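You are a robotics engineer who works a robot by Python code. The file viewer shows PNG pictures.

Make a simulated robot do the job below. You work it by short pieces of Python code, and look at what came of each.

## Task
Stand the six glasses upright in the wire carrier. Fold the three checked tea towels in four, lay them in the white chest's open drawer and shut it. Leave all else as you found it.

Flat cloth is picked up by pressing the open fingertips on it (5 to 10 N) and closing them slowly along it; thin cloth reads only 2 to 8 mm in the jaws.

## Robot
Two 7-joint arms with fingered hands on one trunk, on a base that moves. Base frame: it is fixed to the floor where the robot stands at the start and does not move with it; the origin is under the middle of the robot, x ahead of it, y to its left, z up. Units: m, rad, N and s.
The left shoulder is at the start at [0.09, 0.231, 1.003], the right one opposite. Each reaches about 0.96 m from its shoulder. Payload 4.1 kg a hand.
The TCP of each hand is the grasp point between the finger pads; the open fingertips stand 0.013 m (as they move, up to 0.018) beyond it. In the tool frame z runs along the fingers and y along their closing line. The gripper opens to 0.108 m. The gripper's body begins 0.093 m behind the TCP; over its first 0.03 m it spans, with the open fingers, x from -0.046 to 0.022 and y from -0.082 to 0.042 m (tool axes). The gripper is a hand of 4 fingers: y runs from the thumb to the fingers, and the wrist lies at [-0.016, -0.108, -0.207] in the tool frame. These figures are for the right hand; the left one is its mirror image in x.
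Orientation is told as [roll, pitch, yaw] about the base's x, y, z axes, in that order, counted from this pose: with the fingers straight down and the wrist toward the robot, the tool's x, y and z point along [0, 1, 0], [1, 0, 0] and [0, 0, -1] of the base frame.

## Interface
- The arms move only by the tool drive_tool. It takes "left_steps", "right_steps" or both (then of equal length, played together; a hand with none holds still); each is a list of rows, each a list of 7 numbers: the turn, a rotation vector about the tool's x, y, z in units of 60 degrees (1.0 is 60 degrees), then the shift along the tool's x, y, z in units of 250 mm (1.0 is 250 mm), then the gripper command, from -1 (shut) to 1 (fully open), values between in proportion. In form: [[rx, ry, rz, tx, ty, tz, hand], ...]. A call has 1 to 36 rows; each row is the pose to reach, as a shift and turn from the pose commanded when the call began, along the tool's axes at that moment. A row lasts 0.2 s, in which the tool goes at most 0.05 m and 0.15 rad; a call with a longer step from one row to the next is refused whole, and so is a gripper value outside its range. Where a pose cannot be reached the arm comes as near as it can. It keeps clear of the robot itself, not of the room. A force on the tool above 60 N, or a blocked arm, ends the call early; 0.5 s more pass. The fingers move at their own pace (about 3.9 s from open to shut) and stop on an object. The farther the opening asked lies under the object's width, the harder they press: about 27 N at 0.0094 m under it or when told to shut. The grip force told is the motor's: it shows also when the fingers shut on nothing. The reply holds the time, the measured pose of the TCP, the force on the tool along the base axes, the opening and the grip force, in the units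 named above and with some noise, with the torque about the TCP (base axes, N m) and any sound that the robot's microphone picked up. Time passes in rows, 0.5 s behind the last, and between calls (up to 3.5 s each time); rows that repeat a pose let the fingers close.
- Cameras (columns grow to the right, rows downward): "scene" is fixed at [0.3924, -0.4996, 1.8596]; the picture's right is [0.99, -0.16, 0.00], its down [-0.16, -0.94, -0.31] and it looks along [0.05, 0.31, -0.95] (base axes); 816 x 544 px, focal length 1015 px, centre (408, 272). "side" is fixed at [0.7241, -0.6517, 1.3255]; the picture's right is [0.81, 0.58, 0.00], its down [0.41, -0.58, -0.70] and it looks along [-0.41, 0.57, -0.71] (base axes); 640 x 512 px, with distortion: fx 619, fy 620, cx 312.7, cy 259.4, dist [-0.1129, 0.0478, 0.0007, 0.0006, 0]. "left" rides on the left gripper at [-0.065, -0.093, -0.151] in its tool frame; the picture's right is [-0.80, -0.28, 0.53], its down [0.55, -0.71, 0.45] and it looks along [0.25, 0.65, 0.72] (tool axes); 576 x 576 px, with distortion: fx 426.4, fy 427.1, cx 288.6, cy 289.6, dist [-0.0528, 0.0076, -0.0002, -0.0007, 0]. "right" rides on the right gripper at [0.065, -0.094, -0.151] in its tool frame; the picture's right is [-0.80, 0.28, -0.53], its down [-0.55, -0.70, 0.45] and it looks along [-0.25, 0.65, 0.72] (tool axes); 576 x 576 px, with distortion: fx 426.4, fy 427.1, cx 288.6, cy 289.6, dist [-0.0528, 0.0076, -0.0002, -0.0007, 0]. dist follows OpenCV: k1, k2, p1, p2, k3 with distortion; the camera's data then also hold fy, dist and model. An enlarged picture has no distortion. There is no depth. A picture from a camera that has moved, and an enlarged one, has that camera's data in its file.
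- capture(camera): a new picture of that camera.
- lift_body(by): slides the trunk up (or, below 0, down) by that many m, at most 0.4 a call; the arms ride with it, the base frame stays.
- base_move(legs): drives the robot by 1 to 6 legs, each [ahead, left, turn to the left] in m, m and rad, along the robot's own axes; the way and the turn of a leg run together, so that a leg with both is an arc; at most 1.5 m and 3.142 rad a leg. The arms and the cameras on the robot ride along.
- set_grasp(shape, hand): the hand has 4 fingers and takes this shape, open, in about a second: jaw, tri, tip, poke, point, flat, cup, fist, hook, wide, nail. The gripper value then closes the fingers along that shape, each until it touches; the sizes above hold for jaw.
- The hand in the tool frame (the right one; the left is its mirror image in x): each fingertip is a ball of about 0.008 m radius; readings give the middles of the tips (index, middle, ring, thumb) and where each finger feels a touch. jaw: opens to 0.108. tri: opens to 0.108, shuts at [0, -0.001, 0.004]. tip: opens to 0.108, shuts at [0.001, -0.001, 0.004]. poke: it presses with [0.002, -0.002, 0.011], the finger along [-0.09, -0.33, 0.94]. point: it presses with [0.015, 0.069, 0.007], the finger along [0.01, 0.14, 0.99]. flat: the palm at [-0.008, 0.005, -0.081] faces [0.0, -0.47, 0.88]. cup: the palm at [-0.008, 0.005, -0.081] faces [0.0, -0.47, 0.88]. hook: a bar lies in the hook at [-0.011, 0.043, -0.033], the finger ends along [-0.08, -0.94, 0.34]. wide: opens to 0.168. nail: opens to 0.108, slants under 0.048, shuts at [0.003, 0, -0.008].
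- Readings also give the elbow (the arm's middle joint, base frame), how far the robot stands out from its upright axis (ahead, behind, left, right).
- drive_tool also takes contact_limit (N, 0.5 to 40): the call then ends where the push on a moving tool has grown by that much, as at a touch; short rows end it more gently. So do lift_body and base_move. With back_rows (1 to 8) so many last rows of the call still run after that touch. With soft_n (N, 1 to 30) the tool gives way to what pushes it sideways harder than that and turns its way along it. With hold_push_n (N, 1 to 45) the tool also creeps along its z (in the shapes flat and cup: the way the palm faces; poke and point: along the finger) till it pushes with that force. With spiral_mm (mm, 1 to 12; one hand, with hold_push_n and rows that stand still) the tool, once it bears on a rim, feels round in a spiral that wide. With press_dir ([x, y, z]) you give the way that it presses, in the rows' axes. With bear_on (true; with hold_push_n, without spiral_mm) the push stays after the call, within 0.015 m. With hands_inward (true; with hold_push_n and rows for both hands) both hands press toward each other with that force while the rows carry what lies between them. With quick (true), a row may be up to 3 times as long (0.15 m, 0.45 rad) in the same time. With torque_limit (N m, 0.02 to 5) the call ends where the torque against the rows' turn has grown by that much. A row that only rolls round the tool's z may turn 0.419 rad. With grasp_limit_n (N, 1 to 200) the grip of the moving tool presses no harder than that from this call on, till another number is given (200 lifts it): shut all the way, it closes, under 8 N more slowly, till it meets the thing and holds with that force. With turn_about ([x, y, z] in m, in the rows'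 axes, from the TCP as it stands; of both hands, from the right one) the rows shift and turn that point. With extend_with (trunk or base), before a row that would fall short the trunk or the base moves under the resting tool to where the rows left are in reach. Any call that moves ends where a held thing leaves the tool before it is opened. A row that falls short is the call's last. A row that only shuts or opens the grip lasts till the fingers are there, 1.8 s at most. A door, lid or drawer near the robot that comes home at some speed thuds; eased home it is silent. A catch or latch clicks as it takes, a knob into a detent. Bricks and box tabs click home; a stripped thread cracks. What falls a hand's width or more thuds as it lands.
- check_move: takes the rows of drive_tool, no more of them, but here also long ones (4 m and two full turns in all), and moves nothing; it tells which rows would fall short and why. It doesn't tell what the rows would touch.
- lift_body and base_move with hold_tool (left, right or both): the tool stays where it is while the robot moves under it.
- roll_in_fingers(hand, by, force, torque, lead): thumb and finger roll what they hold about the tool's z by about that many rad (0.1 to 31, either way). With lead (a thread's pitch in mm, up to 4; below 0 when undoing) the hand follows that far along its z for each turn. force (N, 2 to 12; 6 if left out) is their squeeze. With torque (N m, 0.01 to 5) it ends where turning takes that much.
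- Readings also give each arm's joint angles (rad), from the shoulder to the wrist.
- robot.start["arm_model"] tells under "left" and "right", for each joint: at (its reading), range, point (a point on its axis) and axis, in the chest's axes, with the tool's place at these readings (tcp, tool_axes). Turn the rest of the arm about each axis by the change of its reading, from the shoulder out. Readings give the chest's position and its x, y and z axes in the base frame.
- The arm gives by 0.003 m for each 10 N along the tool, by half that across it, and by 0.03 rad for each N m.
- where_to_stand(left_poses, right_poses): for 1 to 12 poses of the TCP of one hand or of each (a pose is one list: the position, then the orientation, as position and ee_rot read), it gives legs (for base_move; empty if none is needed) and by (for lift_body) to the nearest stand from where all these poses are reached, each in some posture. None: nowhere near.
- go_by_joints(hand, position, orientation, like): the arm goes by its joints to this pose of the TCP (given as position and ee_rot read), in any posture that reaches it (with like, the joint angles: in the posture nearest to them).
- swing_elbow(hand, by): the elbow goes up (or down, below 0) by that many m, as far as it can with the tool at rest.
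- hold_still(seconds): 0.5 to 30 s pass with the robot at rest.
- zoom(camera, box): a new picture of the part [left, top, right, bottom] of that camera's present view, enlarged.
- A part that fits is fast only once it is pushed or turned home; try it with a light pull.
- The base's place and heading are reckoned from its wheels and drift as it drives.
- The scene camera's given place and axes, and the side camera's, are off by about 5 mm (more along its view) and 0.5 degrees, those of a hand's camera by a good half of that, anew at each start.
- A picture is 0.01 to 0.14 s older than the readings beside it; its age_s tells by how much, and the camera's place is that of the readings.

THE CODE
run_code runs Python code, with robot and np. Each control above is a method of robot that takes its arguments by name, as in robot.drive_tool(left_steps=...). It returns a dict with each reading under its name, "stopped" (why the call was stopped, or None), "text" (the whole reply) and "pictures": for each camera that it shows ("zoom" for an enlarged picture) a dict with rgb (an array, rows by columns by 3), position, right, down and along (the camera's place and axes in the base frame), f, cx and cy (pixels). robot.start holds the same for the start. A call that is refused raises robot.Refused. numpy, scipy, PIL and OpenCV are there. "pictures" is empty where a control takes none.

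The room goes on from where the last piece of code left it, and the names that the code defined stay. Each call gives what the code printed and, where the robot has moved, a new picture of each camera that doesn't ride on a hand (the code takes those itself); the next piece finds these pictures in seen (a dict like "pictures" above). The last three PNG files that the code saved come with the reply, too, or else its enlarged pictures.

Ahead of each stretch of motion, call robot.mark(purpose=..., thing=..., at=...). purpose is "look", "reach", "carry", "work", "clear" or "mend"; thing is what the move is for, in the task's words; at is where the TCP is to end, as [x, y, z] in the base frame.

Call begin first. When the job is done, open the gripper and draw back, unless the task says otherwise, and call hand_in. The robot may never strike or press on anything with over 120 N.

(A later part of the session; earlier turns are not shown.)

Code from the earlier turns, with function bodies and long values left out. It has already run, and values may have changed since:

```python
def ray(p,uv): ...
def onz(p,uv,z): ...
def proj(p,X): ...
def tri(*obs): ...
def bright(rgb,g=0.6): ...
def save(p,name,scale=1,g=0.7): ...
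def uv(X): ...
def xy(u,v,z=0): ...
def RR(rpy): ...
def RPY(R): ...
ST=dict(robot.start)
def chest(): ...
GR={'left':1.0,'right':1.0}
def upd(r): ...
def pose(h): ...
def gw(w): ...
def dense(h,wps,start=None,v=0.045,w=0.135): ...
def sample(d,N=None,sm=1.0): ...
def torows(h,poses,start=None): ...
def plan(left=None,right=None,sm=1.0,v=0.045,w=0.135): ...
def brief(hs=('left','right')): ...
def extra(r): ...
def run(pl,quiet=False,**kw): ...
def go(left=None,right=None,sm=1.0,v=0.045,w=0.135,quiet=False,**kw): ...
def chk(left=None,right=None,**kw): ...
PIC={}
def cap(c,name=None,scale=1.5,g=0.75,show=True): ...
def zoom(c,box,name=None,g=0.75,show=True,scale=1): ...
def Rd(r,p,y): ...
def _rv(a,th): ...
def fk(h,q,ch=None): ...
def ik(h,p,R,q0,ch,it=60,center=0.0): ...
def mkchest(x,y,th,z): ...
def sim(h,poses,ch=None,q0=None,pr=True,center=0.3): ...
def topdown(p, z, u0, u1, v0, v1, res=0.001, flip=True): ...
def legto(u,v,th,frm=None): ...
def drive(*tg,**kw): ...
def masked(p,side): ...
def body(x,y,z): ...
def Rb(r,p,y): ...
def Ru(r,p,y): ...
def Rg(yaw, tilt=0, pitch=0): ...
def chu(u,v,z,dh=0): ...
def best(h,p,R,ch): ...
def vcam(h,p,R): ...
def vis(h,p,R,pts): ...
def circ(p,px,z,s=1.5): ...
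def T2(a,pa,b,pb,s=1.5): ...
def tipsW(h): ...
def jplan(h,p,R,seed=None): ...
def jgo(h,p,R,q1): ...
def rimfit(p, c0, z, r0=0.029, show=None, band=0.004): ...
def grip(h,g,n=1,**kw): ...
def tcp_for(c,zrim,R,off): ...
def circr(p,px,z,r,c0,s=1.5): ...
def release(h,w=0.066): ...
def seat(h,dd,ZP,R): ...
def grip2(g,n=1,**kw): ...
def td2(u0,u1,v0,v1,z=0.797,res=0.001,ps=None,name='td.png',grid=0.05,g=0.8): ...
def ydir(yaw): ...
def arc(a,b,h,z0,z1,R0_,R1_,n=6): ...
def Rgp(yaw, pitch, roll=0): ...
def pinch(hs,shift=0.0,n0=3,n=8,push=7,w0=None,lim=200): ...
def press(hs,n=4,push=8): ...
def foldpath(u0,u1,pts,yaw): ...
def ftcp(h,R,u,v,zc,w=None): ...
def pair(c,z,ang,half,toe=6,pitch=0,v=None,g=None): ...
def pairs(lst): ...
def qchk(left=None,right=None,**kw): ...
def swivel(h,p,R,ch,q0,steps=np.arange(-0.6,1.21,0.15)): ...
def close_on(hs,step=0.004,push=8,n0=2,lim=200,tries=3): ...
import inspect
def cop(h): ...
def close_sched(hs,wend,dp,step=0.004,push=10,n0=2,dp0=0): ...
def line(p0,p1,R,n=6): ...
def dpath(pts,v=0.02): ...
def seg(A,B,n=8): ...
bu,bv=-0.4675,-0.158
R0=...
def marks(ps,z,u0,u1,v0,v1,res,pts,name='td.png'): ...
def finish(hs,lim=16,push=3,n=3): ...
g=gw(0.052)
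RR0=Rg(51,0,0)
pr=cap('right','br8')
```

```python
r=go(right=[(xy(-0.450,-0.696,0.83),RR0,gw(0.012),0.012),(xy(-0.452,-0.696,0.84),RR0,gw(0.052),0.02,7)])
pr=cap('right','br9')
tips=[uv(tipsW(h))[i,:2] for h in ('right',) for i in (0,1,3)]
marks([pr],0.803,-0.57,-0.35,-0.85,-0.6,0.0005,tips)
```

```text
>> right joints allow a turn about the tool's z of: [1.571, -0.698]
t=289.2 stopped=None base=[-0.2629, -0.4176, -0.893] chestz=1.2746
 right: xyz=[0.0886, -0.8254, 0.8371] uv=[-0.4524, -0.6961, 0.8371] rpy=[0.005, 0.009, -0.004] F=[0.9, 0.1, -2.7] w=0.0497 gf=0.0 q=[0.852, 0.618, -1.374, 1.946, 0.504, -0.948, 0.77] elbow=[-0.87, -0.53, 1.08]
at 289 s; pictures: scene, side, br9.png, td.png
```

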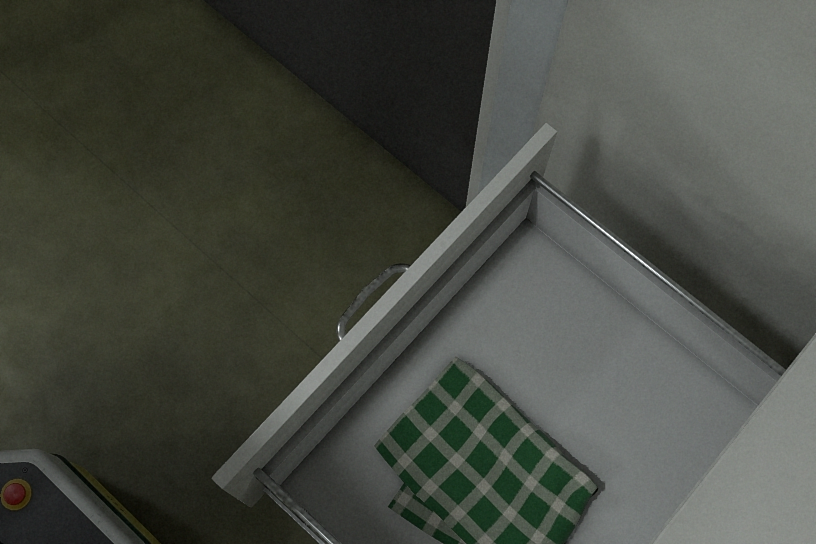

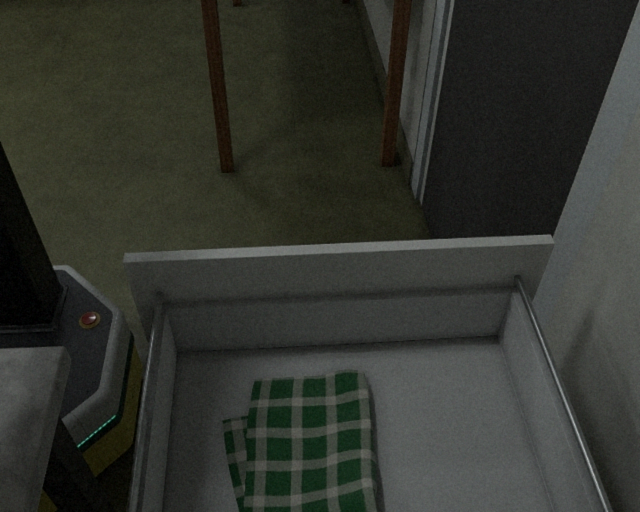

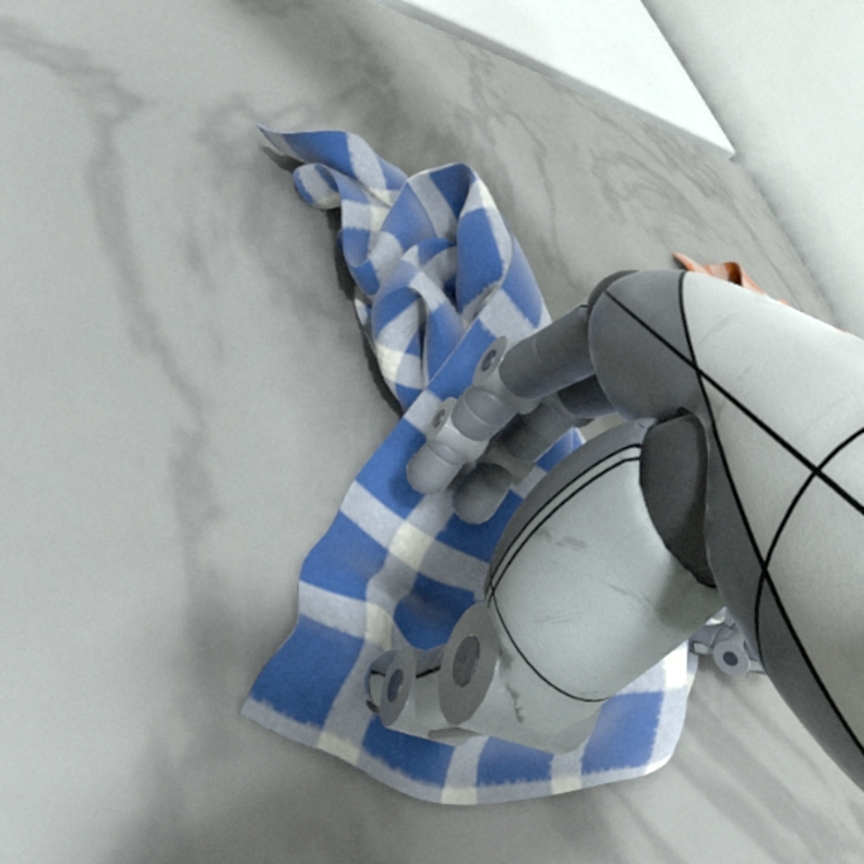

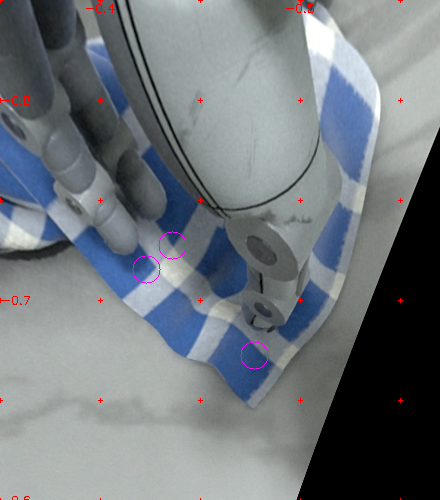

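```python
def close_anch(hs,wend,step=0.004,push=8,n0=1,k=0.5,dp=0.0,lim=200):
    args={};n=int(np.ceil((max(ST[h+'_width'] for h in hs)-wend)/step))
    for h in hs:
        w0=ST[h+'_width'];g0=gw(w0);g1=gw(wend);kk=k[h] if isinstance(k,dict) else k
        rows=[[0,0,0,0,0,0,float(g0)] for j in range(n0)]+[[-dp*j/n/60,0,0,0,float(-kk*(w0-wend)*j/n/0.25),0,float(g0+(g1-g0)*j/n)] for j in range(1,n+1)]
        args[h+'_steps']=rows
    r=upd(robot.drive_tool(**args,hold_push_n=push,grasp_limit_n=lim));extra(r)
    for h in hs: GR[h]=args[h+'_steps'][-1][6]
    brief(hs)
    for h in hs: print(h,cop(h),ST[h+'_fingertips'])
    return r
RR0=Rg(50,0,0.3)
r=go(right=[(xy(-0.461,-0.693,0.825),RR0,None,0.015),(xy(-0.461,-0.693,0.8135),RR0,None,0.012)],quiet=True)
press(('right',),n=3,push=7);print(cop('right'))
r=close_anch(('right',),0.018,push=7,k=0.45)
pr=cap('right','br10')
```

```text
>> right joints allow a turn about the tool's z of: [1.745, -0.698]
  >> left_mean force: [-0.78, -0.7, 3.18]
  >> right_mean force: [-0.25, 0.72, 5.04]
  >> right joints allow a turn about the tool's z of: [1.745, -0.698]
t=291.5 stopped=None base=[-0.2629, -0.4176, -0.893] chestz=1.2746
 right: xyz=[0.0808, -0.8297, 0.8136] uv=[-0.4611, -0.6945, 0.8136] rpy=[0.005, -0.003, -0.01] F=[0.3, 0.7, 5.9] w=0.0521 gf=0.1 q=[0.799, 0.62, -1.377, 1.909, 0.452, -0.901, 0.761] elbow=[-0.87, -0.51, 1.06]
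[[-0.4318, -0.7149, 0.8093], [-0.4455, -0.7251, 0.8094], [-0.4862, -0.706, 0.8726], [-0.4856, -0.6708, 0.8109]]
(array([ 0.004, -0.014]), np.float64(5.9))
  >> right joints allow a turn about the tool's z of: [1.745, -0.698]
t=294.0 stopped=None base=[-0.2629, -0.4176, -0.893] chestz=1.2745
 right: xyz=[0.0661, -0.829, 0.8123] uv=[-0.4721, -0.6847, 0.8123] rpy=[0.005, -0.014, -0.01] F=[2.5, 0.3, 5.8] w=0.0182 gf=8.4 q=[0.768, 0.649, -1.372, 1.946, 0.421, -0.894, 0.764] elbow=[-0.88, -0.5, 1.06]
right (array([ 0.011, -0.03 ]), np.float64(5.8)) [[0.0077, 0.0133, 0.0032], [-0.0102, 0.0119, 0.0017], [-0.0264, -0.0081, -0.0635], [0.0017, -0.006, -0.0007]]
at 294 s; pictures: scene, side, br10.png
```

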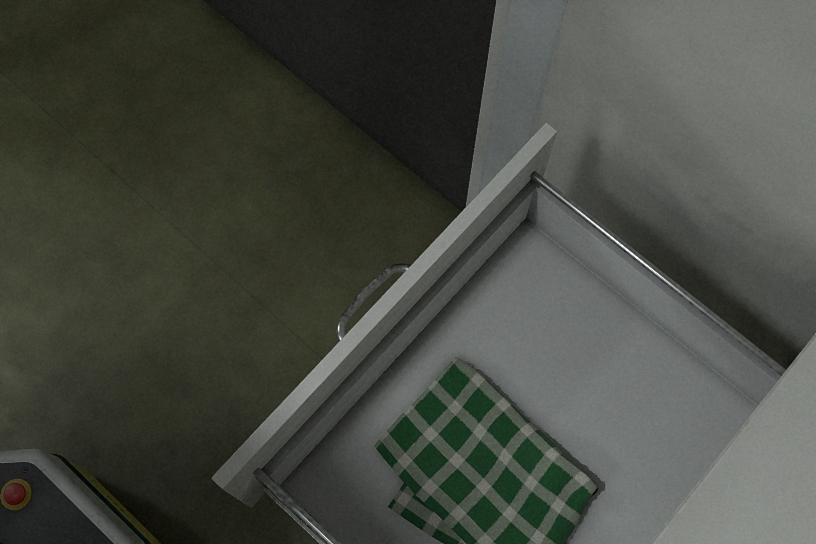

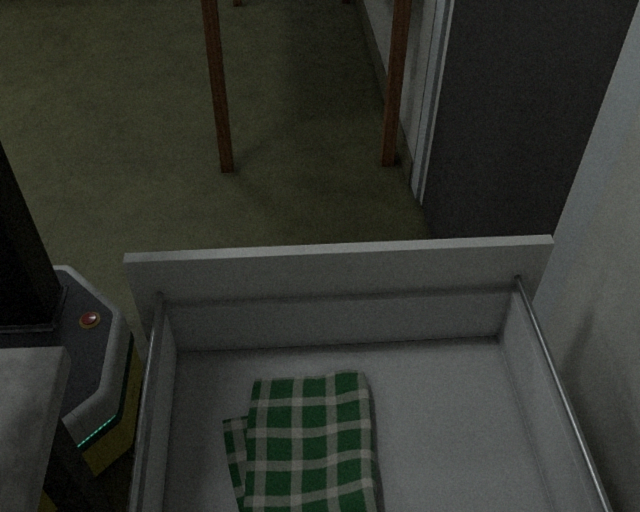

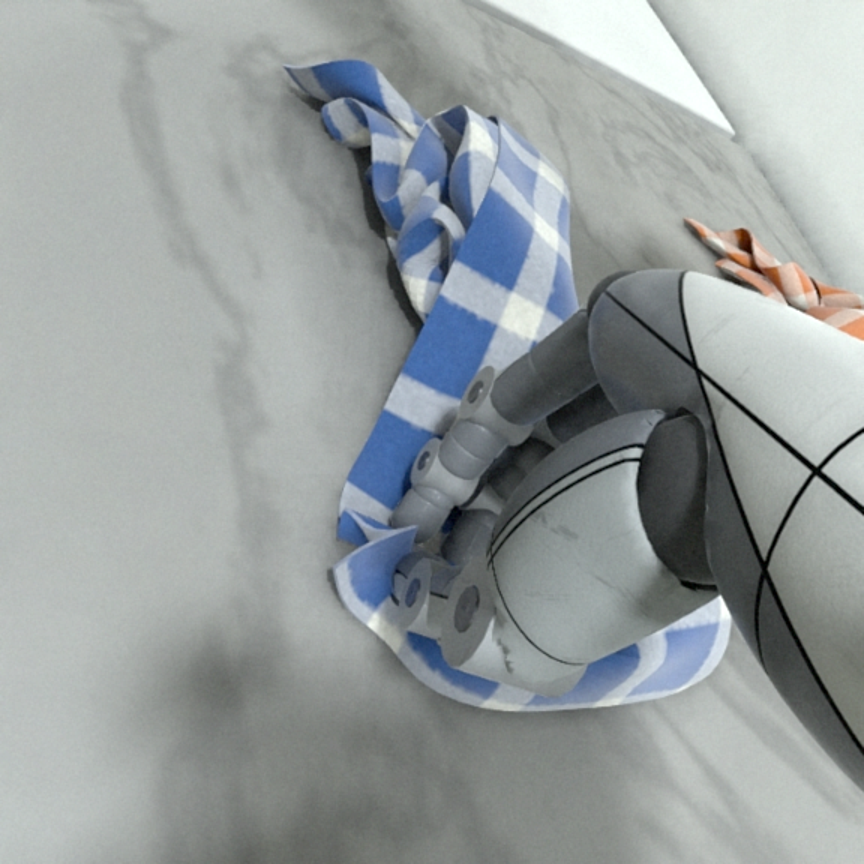

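```python
z=zoom('right',[205,300,365,460],'zr',scale=1.4)
```

```text
at 294 s; pictures: zr.png
```

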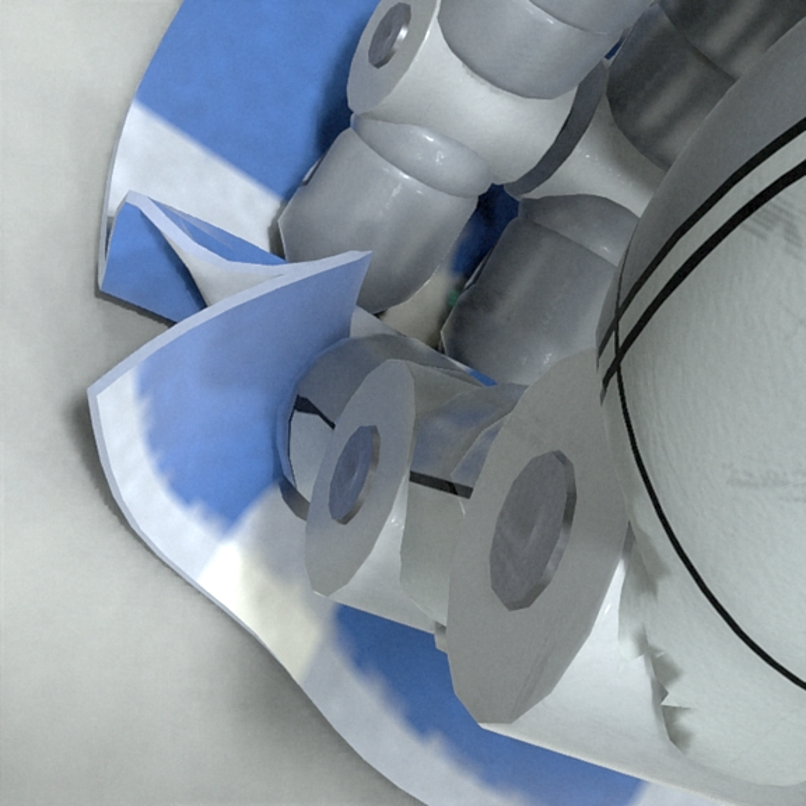

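```python
r=finish(('right',),lim=14,push=3,n=3)
robot.mark(purpose='work',thing='blue checked tea towel',at=list(map(float,xy(-0.5,-0.9,1.26))))
r=go(left=[(xy(-0.489,-0.851,0.825),Rg(-72),-1,0.01),(xy(-0.495,-0.868,0.88),Rg(-78),-1,0.025)],
     right=[(xy(-0.472,-0.684,0.825),Rg(50),-1,0.01),(xy(-0.485,-0.668,0.88),Rg(62),-1,0.025)])
print(ST['left_fingertips'],ST['right_fingertips'])
pr=cap('right','br11');pl=cap('left','bl11')
```

```text
>> left_mean force: [-0.71, -0.39, 3.22]
  >> right_mean force: [1.33, 0.11, 4.72]
  >> right joints allow a turn about the tool's z of: [1.745, -0.698]
t=295.3 stopped=None base=[-0.2629, -0.4176, -0.893] chestz=1.2746
 right: xyz=[0.0654, -0.8295, 0.8123] uv=[-0.4729, -0.6846, 0.8123] rpy=[0.005, -0.012, -0.01] F=[1.3, 0.1, 5.3] w=0.011 gf=13.3 q=[0.77, 0.651, -1.374, 1.948, 0.422, -0.895, 0.763] elbow=[-0.88, -0.5, 1.06]
[[0.0097, 0.0112, 0.0027], [-0.0098, 0.0085, 0.0018], [-0.0266, -0.0047, -0.0708], [0.0018, -0.0037, -0.0002]]
  >> left joints allow a turn about the tool's z of: [0.524, -1.396]
  >> right joints allow a turn about the tool's z of: [1.396, -1.745]
t=296.8 stopped=None base=[-0.2629, -0.4176, -0.893] chestz=1.2745
 left: xyz=[0.1672, -0.9845, 0.8785] uv=[-0.4918, -0.8691, 0.8785] rpy=[0.0, 0.004, -2.251] F=[0.4, 0.6, -1.7] w=0.0043 gf=16.0 q=[1.11, 0.445, -1.127, 1.258, 1.475, -0.913, -0.499] elbow=[-0.16, -0.6, 1.14]
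 right: xyz=[0.0447, -0.8272, 0.8788] uv=[-0.4875, -0.6697, 0.8788] rpy=[-0.009, 0.0, 0.192] F=[2.2, -0.1, -1.8] w=0.007 gf=14.5 q=[0.913, 0.782, -1.389, 2.124, 0.646, -0.881, 0.602] elbow=[-0.91, -0.53, 1.12]
[[-0.0089, 0.0086, 0.004], [0.0109, 0.0074, 0.0035], [0.0277, -0.004, -0.0714], [-0.0014, -0.0037, 0.0011]] [[0.0089, 0.0106, 0.0035], [-0.0104, 0.0072, 0.0022], [-0.0266, -0.0047, -0.0708], [0.0021, -0.0041, 0.0011]]
at 297 s; pictures: scene, side, br11.png, bl11.png
```

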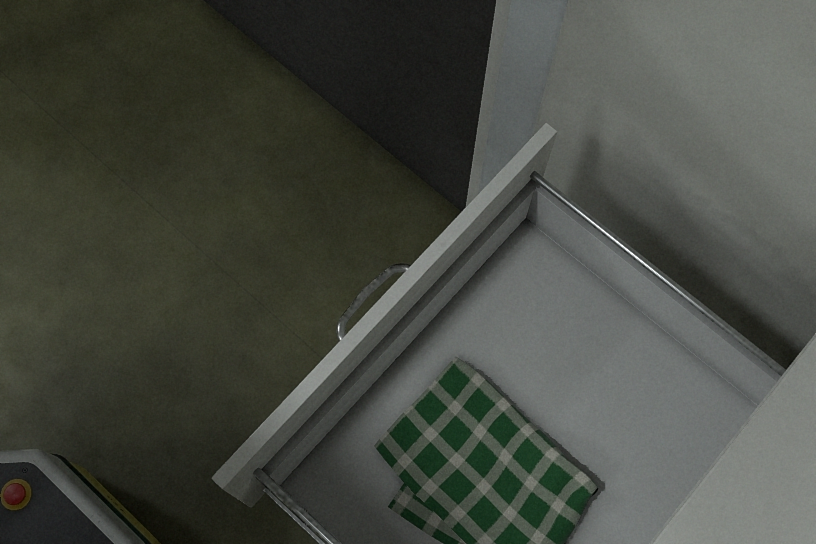

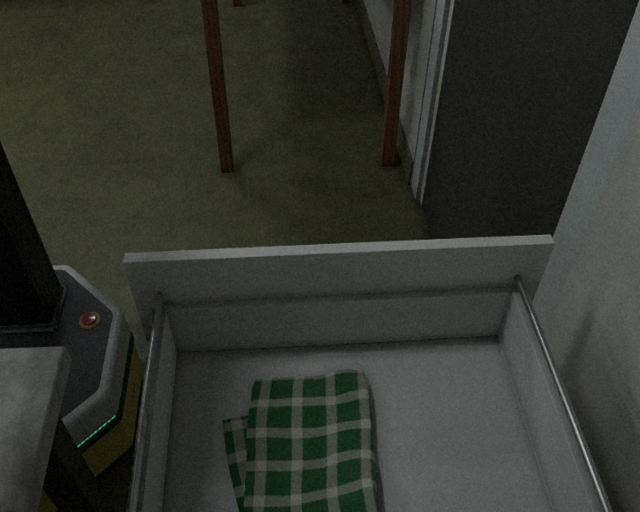

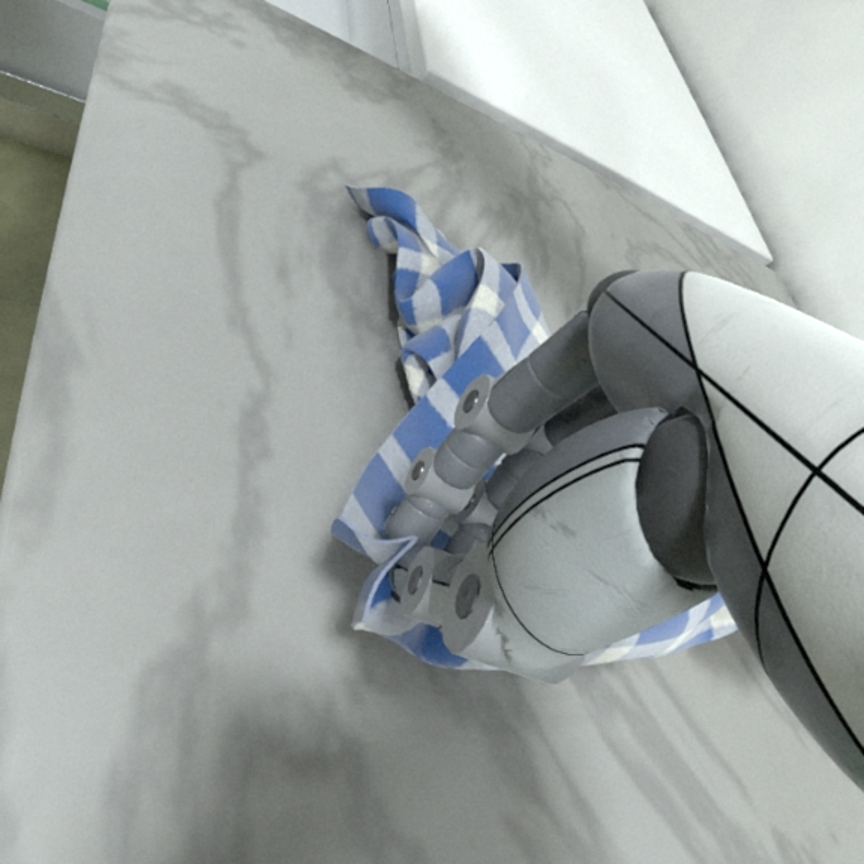

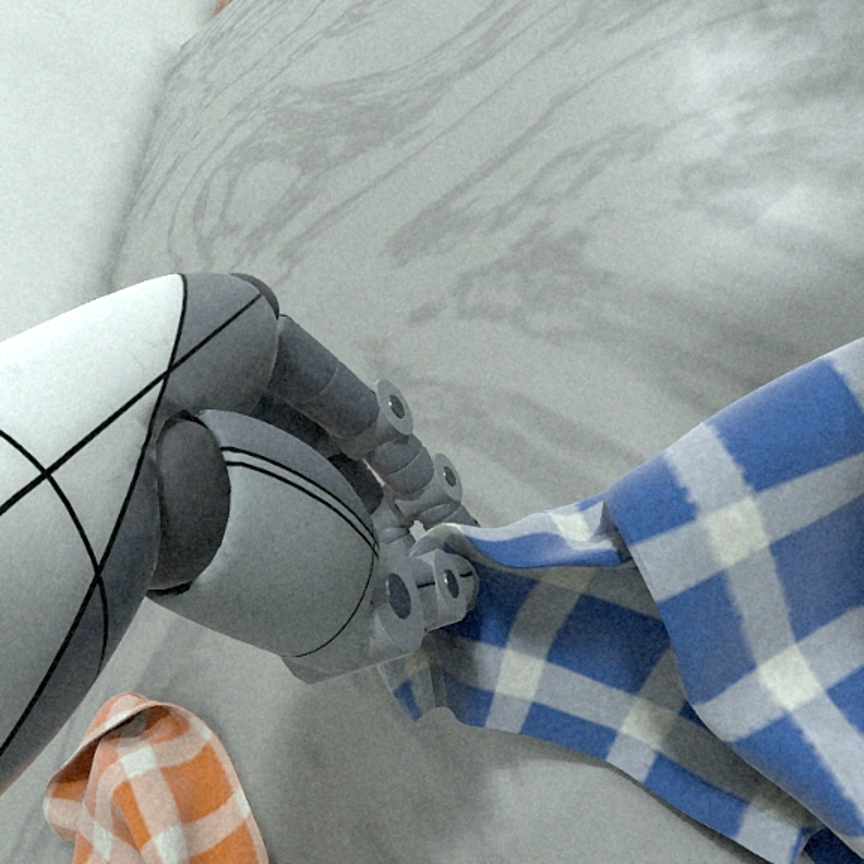

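```python
def sq(h,wps,ch=None,q0=None,start=None):
    d=dense(h,wps,start=start);ps=sample(d,None,0.01)
    return sim(h,ps,ch=ch,q0=q0,center=0)
vL,vR=-0.912,-0.678
RLh=Rg(-88,12,0);RRh=Rg(85,10,0)
for zc in (1.274,1.35):
    print(zc);ch=chu(bu,bv,zc);dz=np.array([0,0,zc-1.274])
    for h,v_,R1 in (('left',vL,RLh),('right',vR,RRh)):
        p,R=pose(h)
        s=sq(h,[(xy(-0.5,v_,1.0),R1),(xy(-0.52,v_,1.26),R1)],ch=ch,start=(p+dz,R,-1))
        s=sq(h,[(xy(-0.27,v_,1.0),R1)],ch=ch,q0=s[-1][0],start=(xy(-0.52,v_,1.26),R1,-1))
        s=sq(h,[(xy(-0.5,v_,0.825),R1)],ch=ch,q0=s[-1][0],start=(xy(-0.27,v_,1.0),R1,-1))
```

```text
1.274
left maxerr 0.0000 minmargin 0.63 endmargin 0.63 q [ 1.68  0.43 -0.91  0.96  1.81 -1.37 -0.85] elbow uv [-0.23 -0.63  1.36] max u elbow -0.19
left maxerr 0.0000 minmargin 0.66 endmargin 0.78 q [ 1.14  0.78 -0.9   1.22  1.81 -1.23 -1.23] elbow uv [-0.05 -0.57  1.21] max u elbow -0.05
left maxerr 0.0000 minmargin 0.58 endmargin 0.58 q [ 1.15  0.18 -1.03  0.69  1.65 -0.95 -1.32] elbow uv [-0.26 -0.6   1.13] max u elbow -0.06
right maxerr 0.0000 minmargin 0.36 endmargin 0.50 q [ 1.61  1.09 -1.05  2.02  2.09 -1.11  0.04] elbow uv [-0.93 -0.54  1.4 ] max u elbow -0.92
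right maxerr 0.0000 minmargin 0.46 endmargin 0.76 q [ 1.46  0.4  -1.46  1.75  1.38 -0.73  0.41] elbow uv [-0.72 -0.63  1.26] max u elbow -0.72
right maxerr 0.0000 minmargin 0.62 endmargin 0.65 q [ 1.14  0.78 -1.64  1.86  1.36 -0.48  0.01] elbow uv [-0.89 -0.57  1.19] max u elbow -0.75
1.35
left maxerr 0.0000 minmargin 0.73 endmargin 0.73 q [ 1.55  0.45 -0.95  1.09  1.76 -1.27 -0.83] elbow uv [-0.21 -0.63  1.39] max u elbow -0.19
left maxerr 0.0000 minmargin 0.76 endmargin 0.85 q [ 1.07  0.71 -0.93  1.13  1.78 -1.16 -1.33] elbow uv [-0.06 -0.57  1.25] max u elbow -0.06
left maxerr 0.0265 minmargin 0.26 endmargin 0.26 q [ 1.13 -0.01 -0.87  0.29  1.63 -0.93 -1.63] elbow uv [-0.33 -0.58  1.19] max u elbow -0.08
right maxerr 0.0000 minmargin 0.38 endmargin 0.41 q [ 1.53  1.09 -1.16  2.1   1.97 -0.97  0.03] elbow uv [-0.94 -0.54  1.45] max u elbow -0.92
right maxerr 0.0000 minmargin 0.41 endmargin 0.75 q [ 1.34  0.34 -1.52  1.67  1.28 -0.67  0.38] elbow uv [-0.71 -0.62  1.28] max u elbow -0.71
right maxerr 0.0000 minmargin 0.76 endmargin 0.82 q [ 1.07  0.68 -1.71  1.69  1.39 -0.38 -0.11] elbow uv [-0.86 -0.56  1.22] max u elbow -0.74
at 297 s; pictures: none, as the robot has not moved
```

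```python
r=go(left=[(xy(-0.485,-0.895,0.98),Rg(-84,6),-1,0.03),(xy(-0.49,vL,1.12),RLh,-1,0.04),(xy(-0.52,vL,1.25),RLh,-1,0.04)],
     right=[(xy(-0.485,-0.672,0.98),Rg(75,5),-1,0.03),(xy(-0.49,vR,1.12),RRh,-1,0.04),(xy(-0.52,vR,1.25),RRh,-1,0.04)])
print(ST['left_fingertips'],ST['right_fingertips'])
pr=cap('right','br12');pl=cap('left','bl12')
```

```text
>> left joints allow a turn about the tool's z of: [0.524, -1.222]
  >> right joints allow a turn about the tool's z of: [2.618, -1.571]
t=299.9 stopped=None base=[-0.2629, -0.4176, -0.893] chestz=1.2748
 left: xyz=[0.1781, -1.0339, 1.2504] uv=[-0.5146, -0.9143, 1.2504] rpy=[0.211, 0.004, -2.424] F=[-0.9, 1.8, -1.3] w=0.0031 gf=16.8 q=[1.621, 0.522, -0.932, 1.189, 1.705, -1.288, -0.592] elbow=[-0.19, -0.63, 1.35]
 right: xyz=[0.0306, -0.8592, 1.2513] uv=[-0.5187, -0.6857, 1.2513] rpy=[0.18, 0.0, 0.595] F=[2.9, -1.7, -0.7] w=0.0067 gf=13.9 q=[1.599, 1.025, -1.028, 1.95, 2.162, -1.173, -0.129] elbow=[-0.92, -0.55, 1.39]
[[-0.0089, 0.0086, 0.004], [0.0109, 0.0074, 0.0035], [0.0277, -0.004, -0.0714], [-0.0021, -0.0036, 0.002]] [[0.0089, 0.0106, 0.0035], [-0.0104, 0.0072, 0.0022], [-0.0266, -0.0047, -0.0708], [0.0021, -0.0041, 0.0011]]
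at 302 s; pictures: scene, side, br12.png, bl12.png
```

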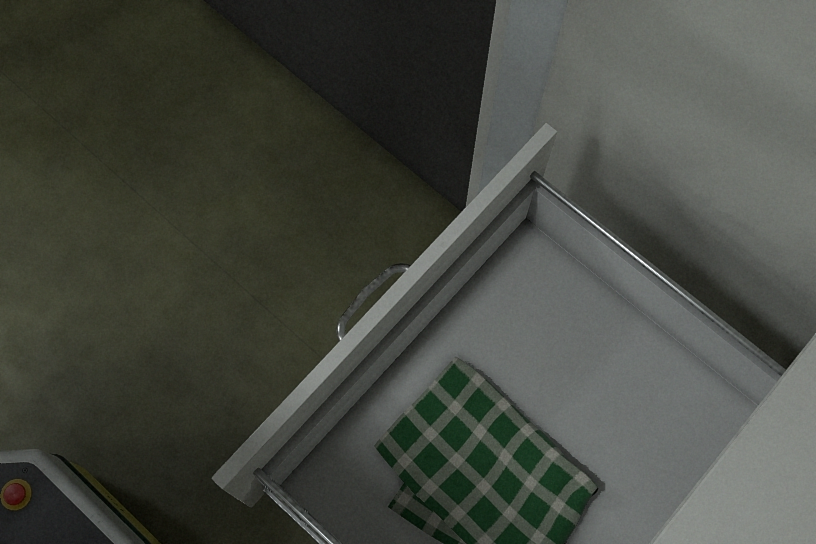

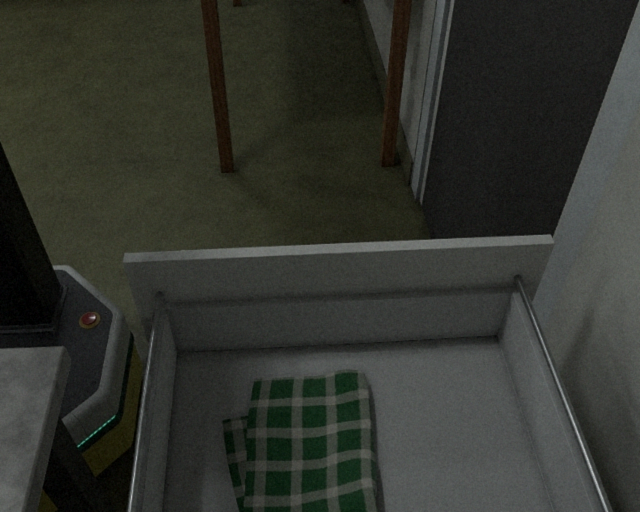

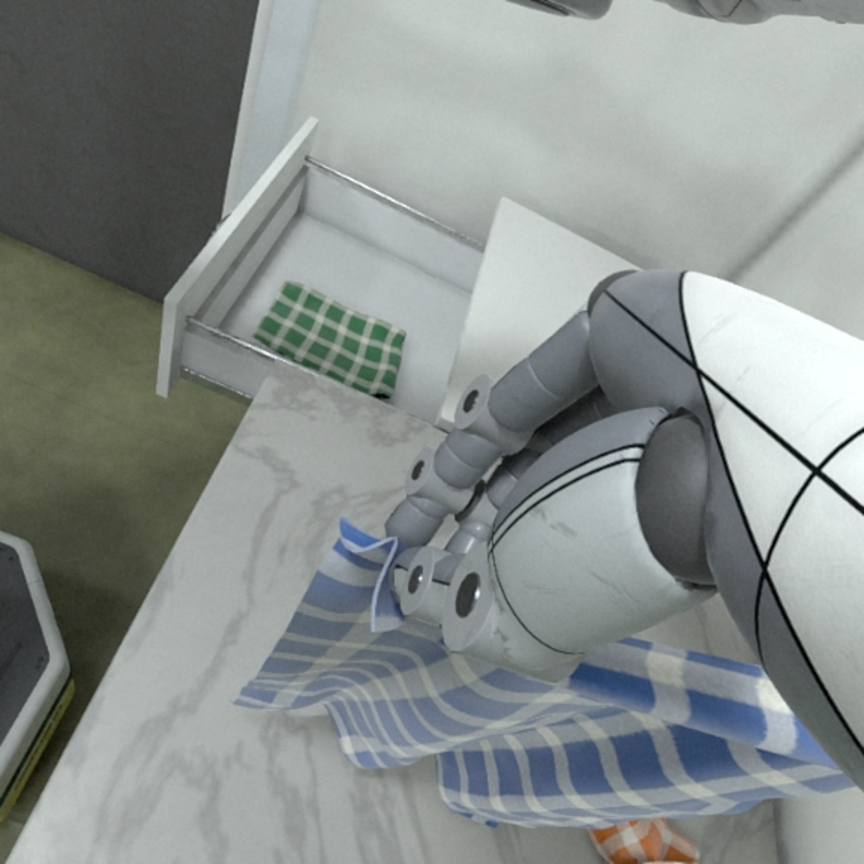

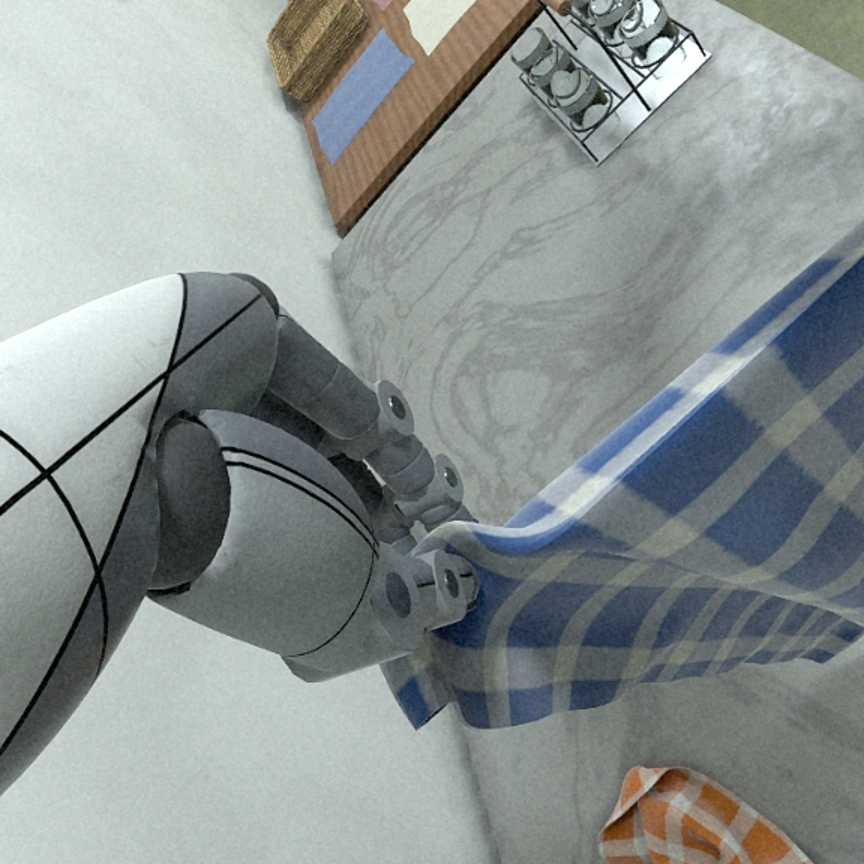

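```python
for z in (0.82,0.86):
    print(z,[uv(onz(pr,np.array(px)/1.5,z))[:2].round(3).tolist() for px in [(235,702),(325,703),(350,768),(435,755),(445,810),(495,826)]])
    print(z,[uv(onz(pl,np.array(px)/1.5,z))[:2].round(3).tolist() for px in [(825,662),(862,630)]])
X,e=tri((pr,np.array([495,826])/1.5),(pl,np.array([825,662])/1.5));print(uv(X).round(3),e)
z=zoom('right',[140,330,440,576],'zr',scale=1.6);z=zoom('left',[280,300,576,540],'zl',scale=1.6,g=0.6)
```

```text
0.82 [[-0.469, -0.671], [-0.445, -0.746], [-0.49, -0.783], [-0.457, -0.858], [-0.498, -0.877], [-0.499, -0.927]]
0.82 [[-0.521, -0.915], [-0.528, -0.88]]
0.86 [[-0.478, -0.669], [-0.456, -0.739], [-0.498, -0.774], [-0.467, -0.843], [-0.506, -0.861], [-0.506, -0.908]]
0.86 [[-0.514, -0.908], [-0.521, -0.876]]
[-0.51  -0.904  0.873] [0.0026, 0.0026]
at 304 s; pictures: zr.png, zl.png
```

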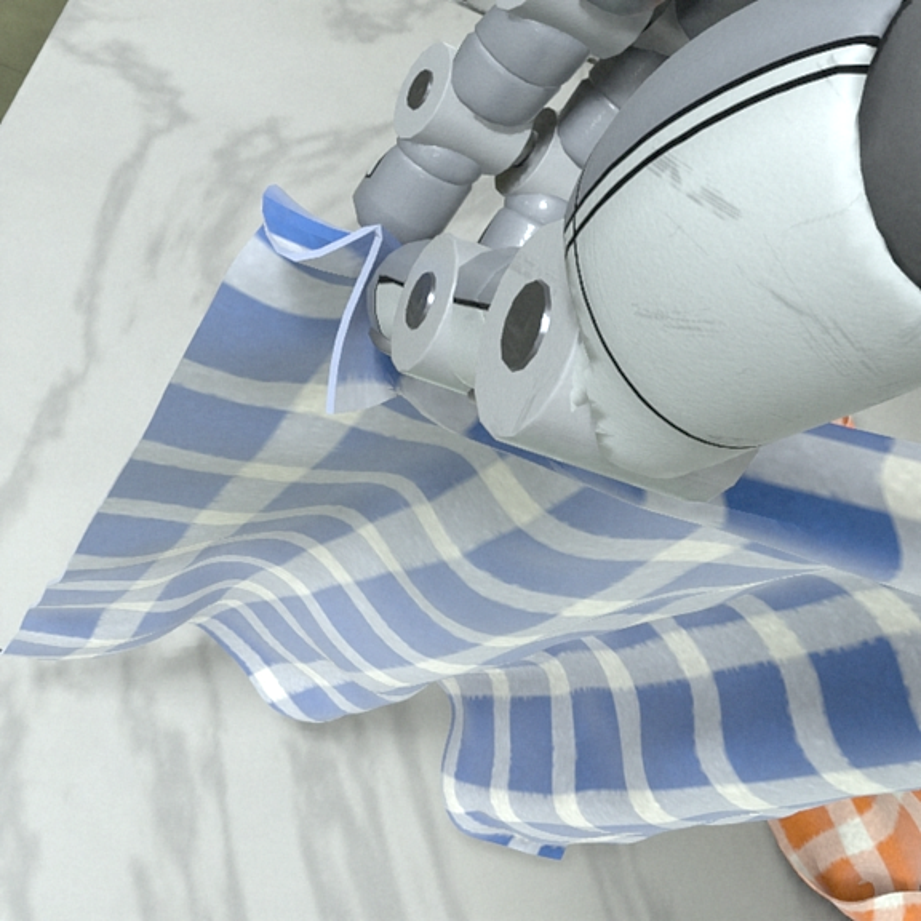

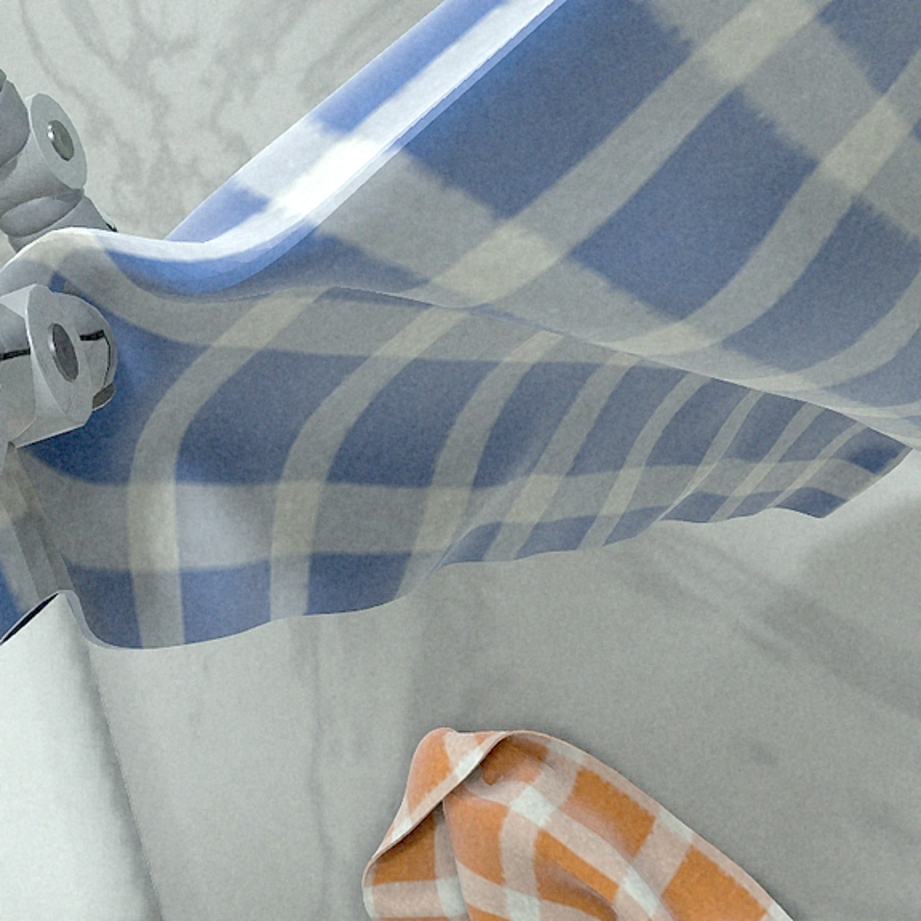

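```python
vL,vR=-0.915,-0.675
RRh=Rg(88,8,0);RLh=Rg(-88,10,0)
def bpath(pts,v=0.03,g=-1):
    return dict(left=[(xy(u,vL,z),RLh,g,v) for u,z in pts],right=[(xy(u,vR,z),RRh,g,v) for u,z in pts])
robot.mark(purpose='work',thing='blue checked tea towel',at=list(map(float,xy(-0.27,vL,1.0))))
r=go(**bpath([(-0.55,1.215),(-0.545,1.18),(-0.48,1.16),(-0.39,1.115),(-0.31,1.05),(-0.265,0.99)],v=0.028))
pr=cap('right','br13');pl=cap('left','bl13')
td2(-0.65,-0.2,-1.0,-0.58,z=0.802,res=0.0008,ps=[pl,pr])
```

```text
>> left joints allow a turn about the tool's z of: [2.269, -1.047]
  >> right joints allow a turn about the tool's z of: [2.793, -1.396]
t=307.7 stopped=None base=[-0.2629, -0.4176, -0.893] chestz=1.2749
 left: xyz=[0.3403, -0.8539, 0.9811] uv=[-0.2751, -0.8771, 0.9811] rpy=[0.173, -0.033, -2.428] F=[-4.6, 5.6, 0.4] w=0.0026 gf=16.3 q=[1.028, 0.895, -0.906, 1.511, 1.728, -1.073, -0.942] elbow=[-0.0, -0.54, 1.2]
 right: xyz=[0.2012, -0.661, 0.9959] uv=[-0.2612, -0.6396, 0.9959] rpy=[0.14, -0.019, 0.648] F=[2.7, -5.8, -1.0] w=0.0031 gf=13.8 q=[1.436, 0.367, -1.426, 1.815, 1.408, -0.757, 0.241] elbow=[-0.71, -0.63, 1.25]
at 308 s; pictures: scene, side, br13.png, bl13.png, td.png
```

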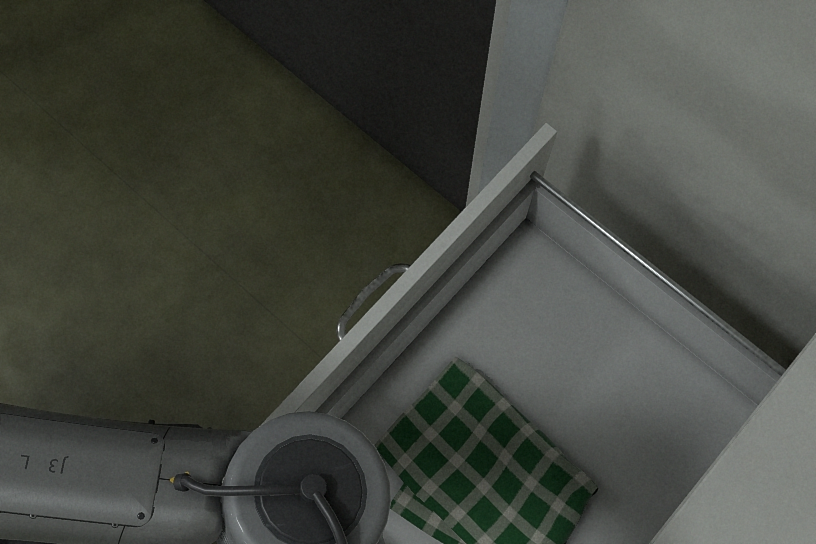

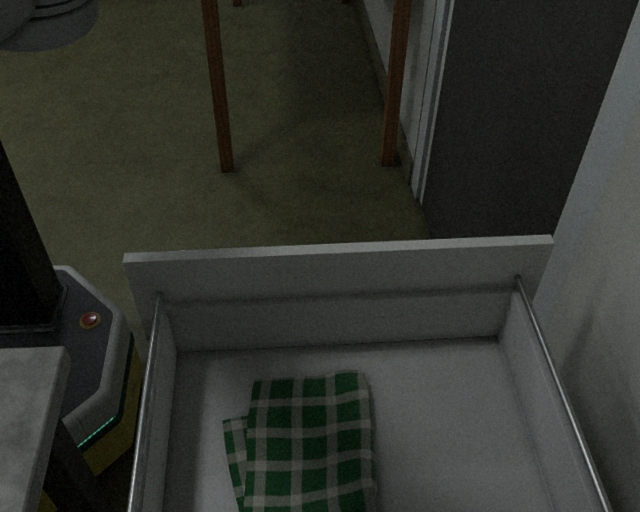

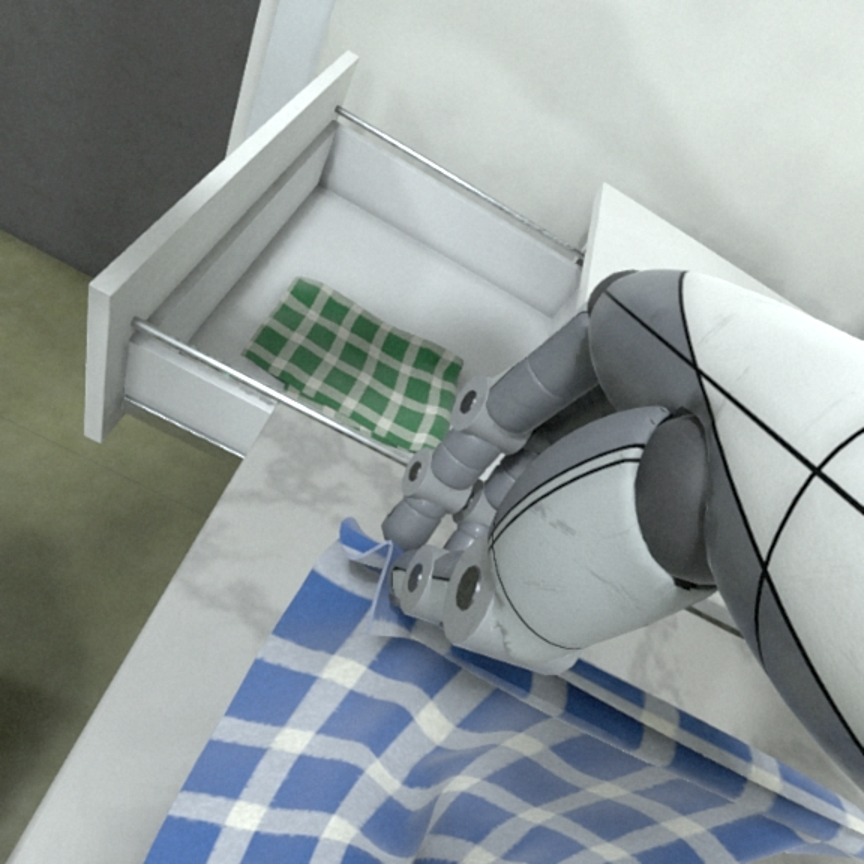

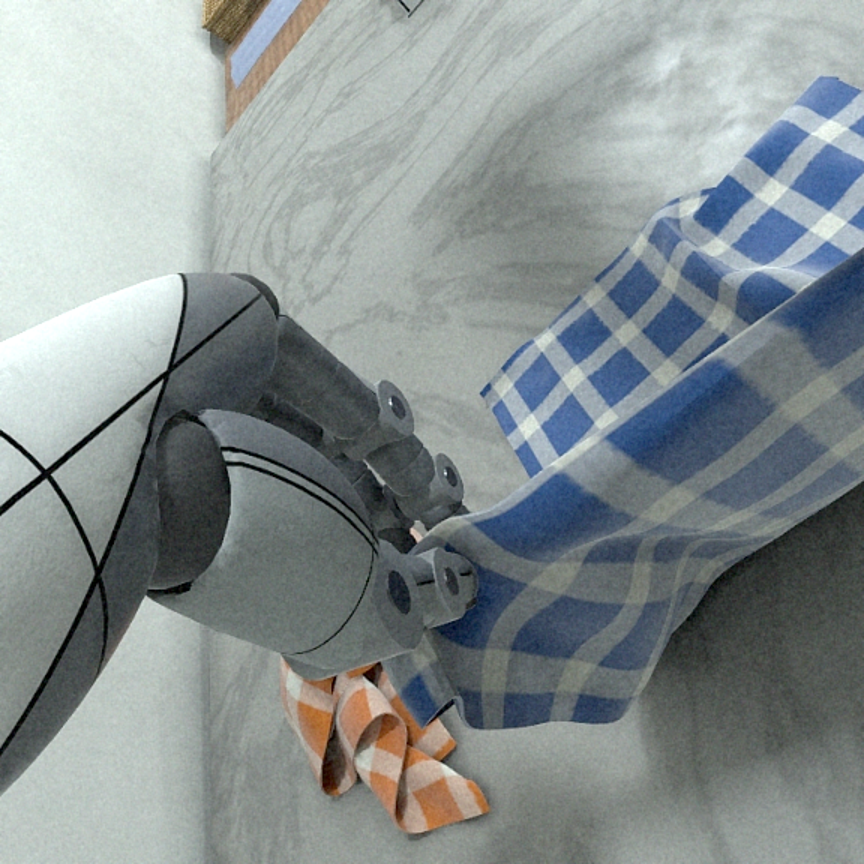

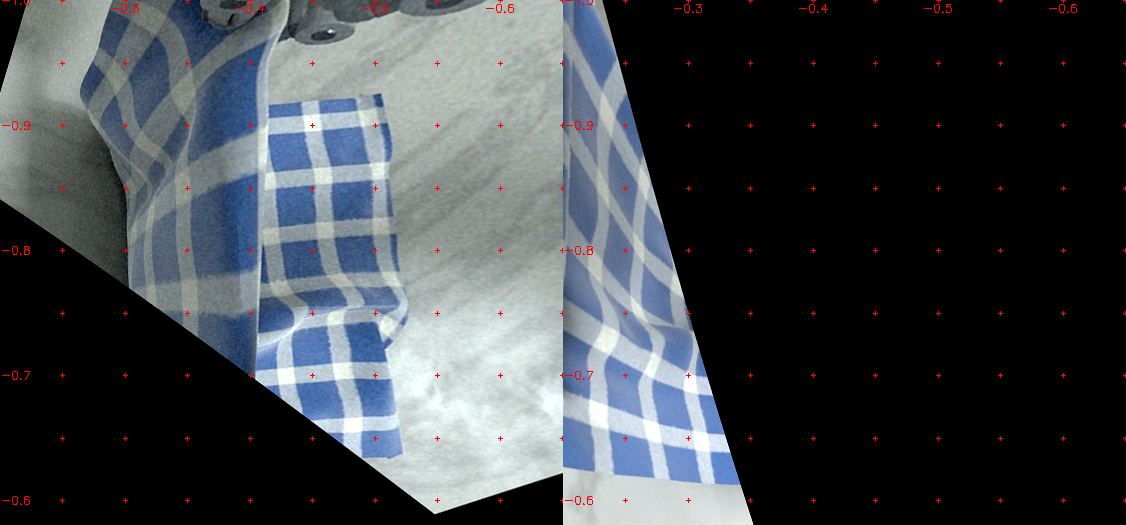

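```python
def tcp_from_cam(h,p):
    Rc=np.array([p['right'],p['down'],p['along']]).T
    s=1 if h=='right' else -1
    Tc=np.array([[-0.80,0.28*s,-0.53*s],[-0.55*s,-0.705,0.45],[-0.25*s,0.65,0.72]]).T
    u_,_,v_=np.linalg.svd(Tc);Tc=u_@v_
    R=Rc@Tc.T
    return np.array(p['position'])-R@np.array([0.065*s,-0.0935,-0.151]),R
for nm,h in [('bl11','left'),('br11','right'),('bl12','left'),('br12','right'),('bl13','left'),('br13','right')]:
    p,R=tcp_from_cam(h,PIC[nm]);print(nm,uv(p).round(4),np.round(RPY(R),3))
for h in ('left','right'):
    p,R=tcp_from_cam(h,cap(h,'tmp',show=False));print(h,uv(p).round(4),np.round(RPY(R),3))
for nm,h in [('zl','left'),('zr','right')]: print(nm,uv(PIC[nm]['position']),uv(PIC['bl12' if h=='left' else 'br12']['position']))
```

```text
bl11 [-0.493  -0.8696  0.8795] [ 0.002  0.005 -2.098]
br11 [-0.4878 -0.6689  0.8803] [-0.009  0.001  0.347]
bl12 [-0.5152 -0.9146  1.2517] [ 0.212 -0.027 -2.275]
br12 [-0.5184 -0.6846  1.2528] [ 0.176 -0.027  0.749]
bl13 [-0.2753 -0.8774  0.9819] [ 0.168 -0.058 -2.276]
br13 [-0.261  -0.6387  0.9972] [ 0.133 -0.042  0.802]
left [-0.2753 -0.8774  0.9819] [ 0.168 -0.058 -2.276]
right [-0.2609 -0.6387  0.9972] [ 0.133 -0.042  0.802]
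zl [-0.4256 -0.8161  1.3859] [-0.4256 -0.8161  1.386 ]
zr [-0.6083 -0.6396  1.4129] [-0.6084 -0.6395  1.4129]
at 308 s; pictures: none, as the robot has not moved
```

```python
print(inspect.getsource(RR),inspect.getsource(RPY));print(np.round(R0,3))
R0=np.array([[0,1,0],[1,0,0],[0,0,-1.]]).T
import types
used=set()
def names(c):
    s=set(c.co_names)
    for k in c.co_consts:
        if isinstance(k,types.CodeType): s|=names(k)
    return s
for k,f in list(globals().items()):
    if isinstance(f,types.FunctionType) and f.__globals__ is globals(): used|=names(f.__code__)
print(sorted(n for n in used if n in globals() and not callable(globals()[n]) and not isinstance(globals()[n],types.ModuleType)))
for nm,h in [('bl13','left'),('br13','right')]:
    p,R=tcp_from_cam(h,PIC[nm]);print(np.round(RPY(R),3),ST[h+'_ee_rot'])
RRh=Rg(88,8,0);RLh=Rg(-88,10,0)
```

```text
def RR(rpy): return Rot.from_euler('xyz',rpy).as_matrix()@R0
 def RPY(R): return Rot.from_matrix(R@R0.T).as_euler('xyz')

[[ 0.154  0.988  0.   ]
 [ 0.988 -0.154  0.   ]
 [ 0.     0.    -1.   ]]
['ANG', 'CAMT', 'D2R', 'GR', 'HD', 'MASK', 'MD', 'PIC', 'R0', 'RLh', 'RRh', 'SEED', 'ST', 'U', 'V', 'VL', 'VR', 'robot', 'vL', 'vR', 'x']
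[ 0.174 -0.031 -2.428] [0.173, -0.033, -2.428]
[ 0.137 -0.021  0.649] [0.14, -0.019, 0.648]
at 308 s; pictures: none, as the robot has not moved
```

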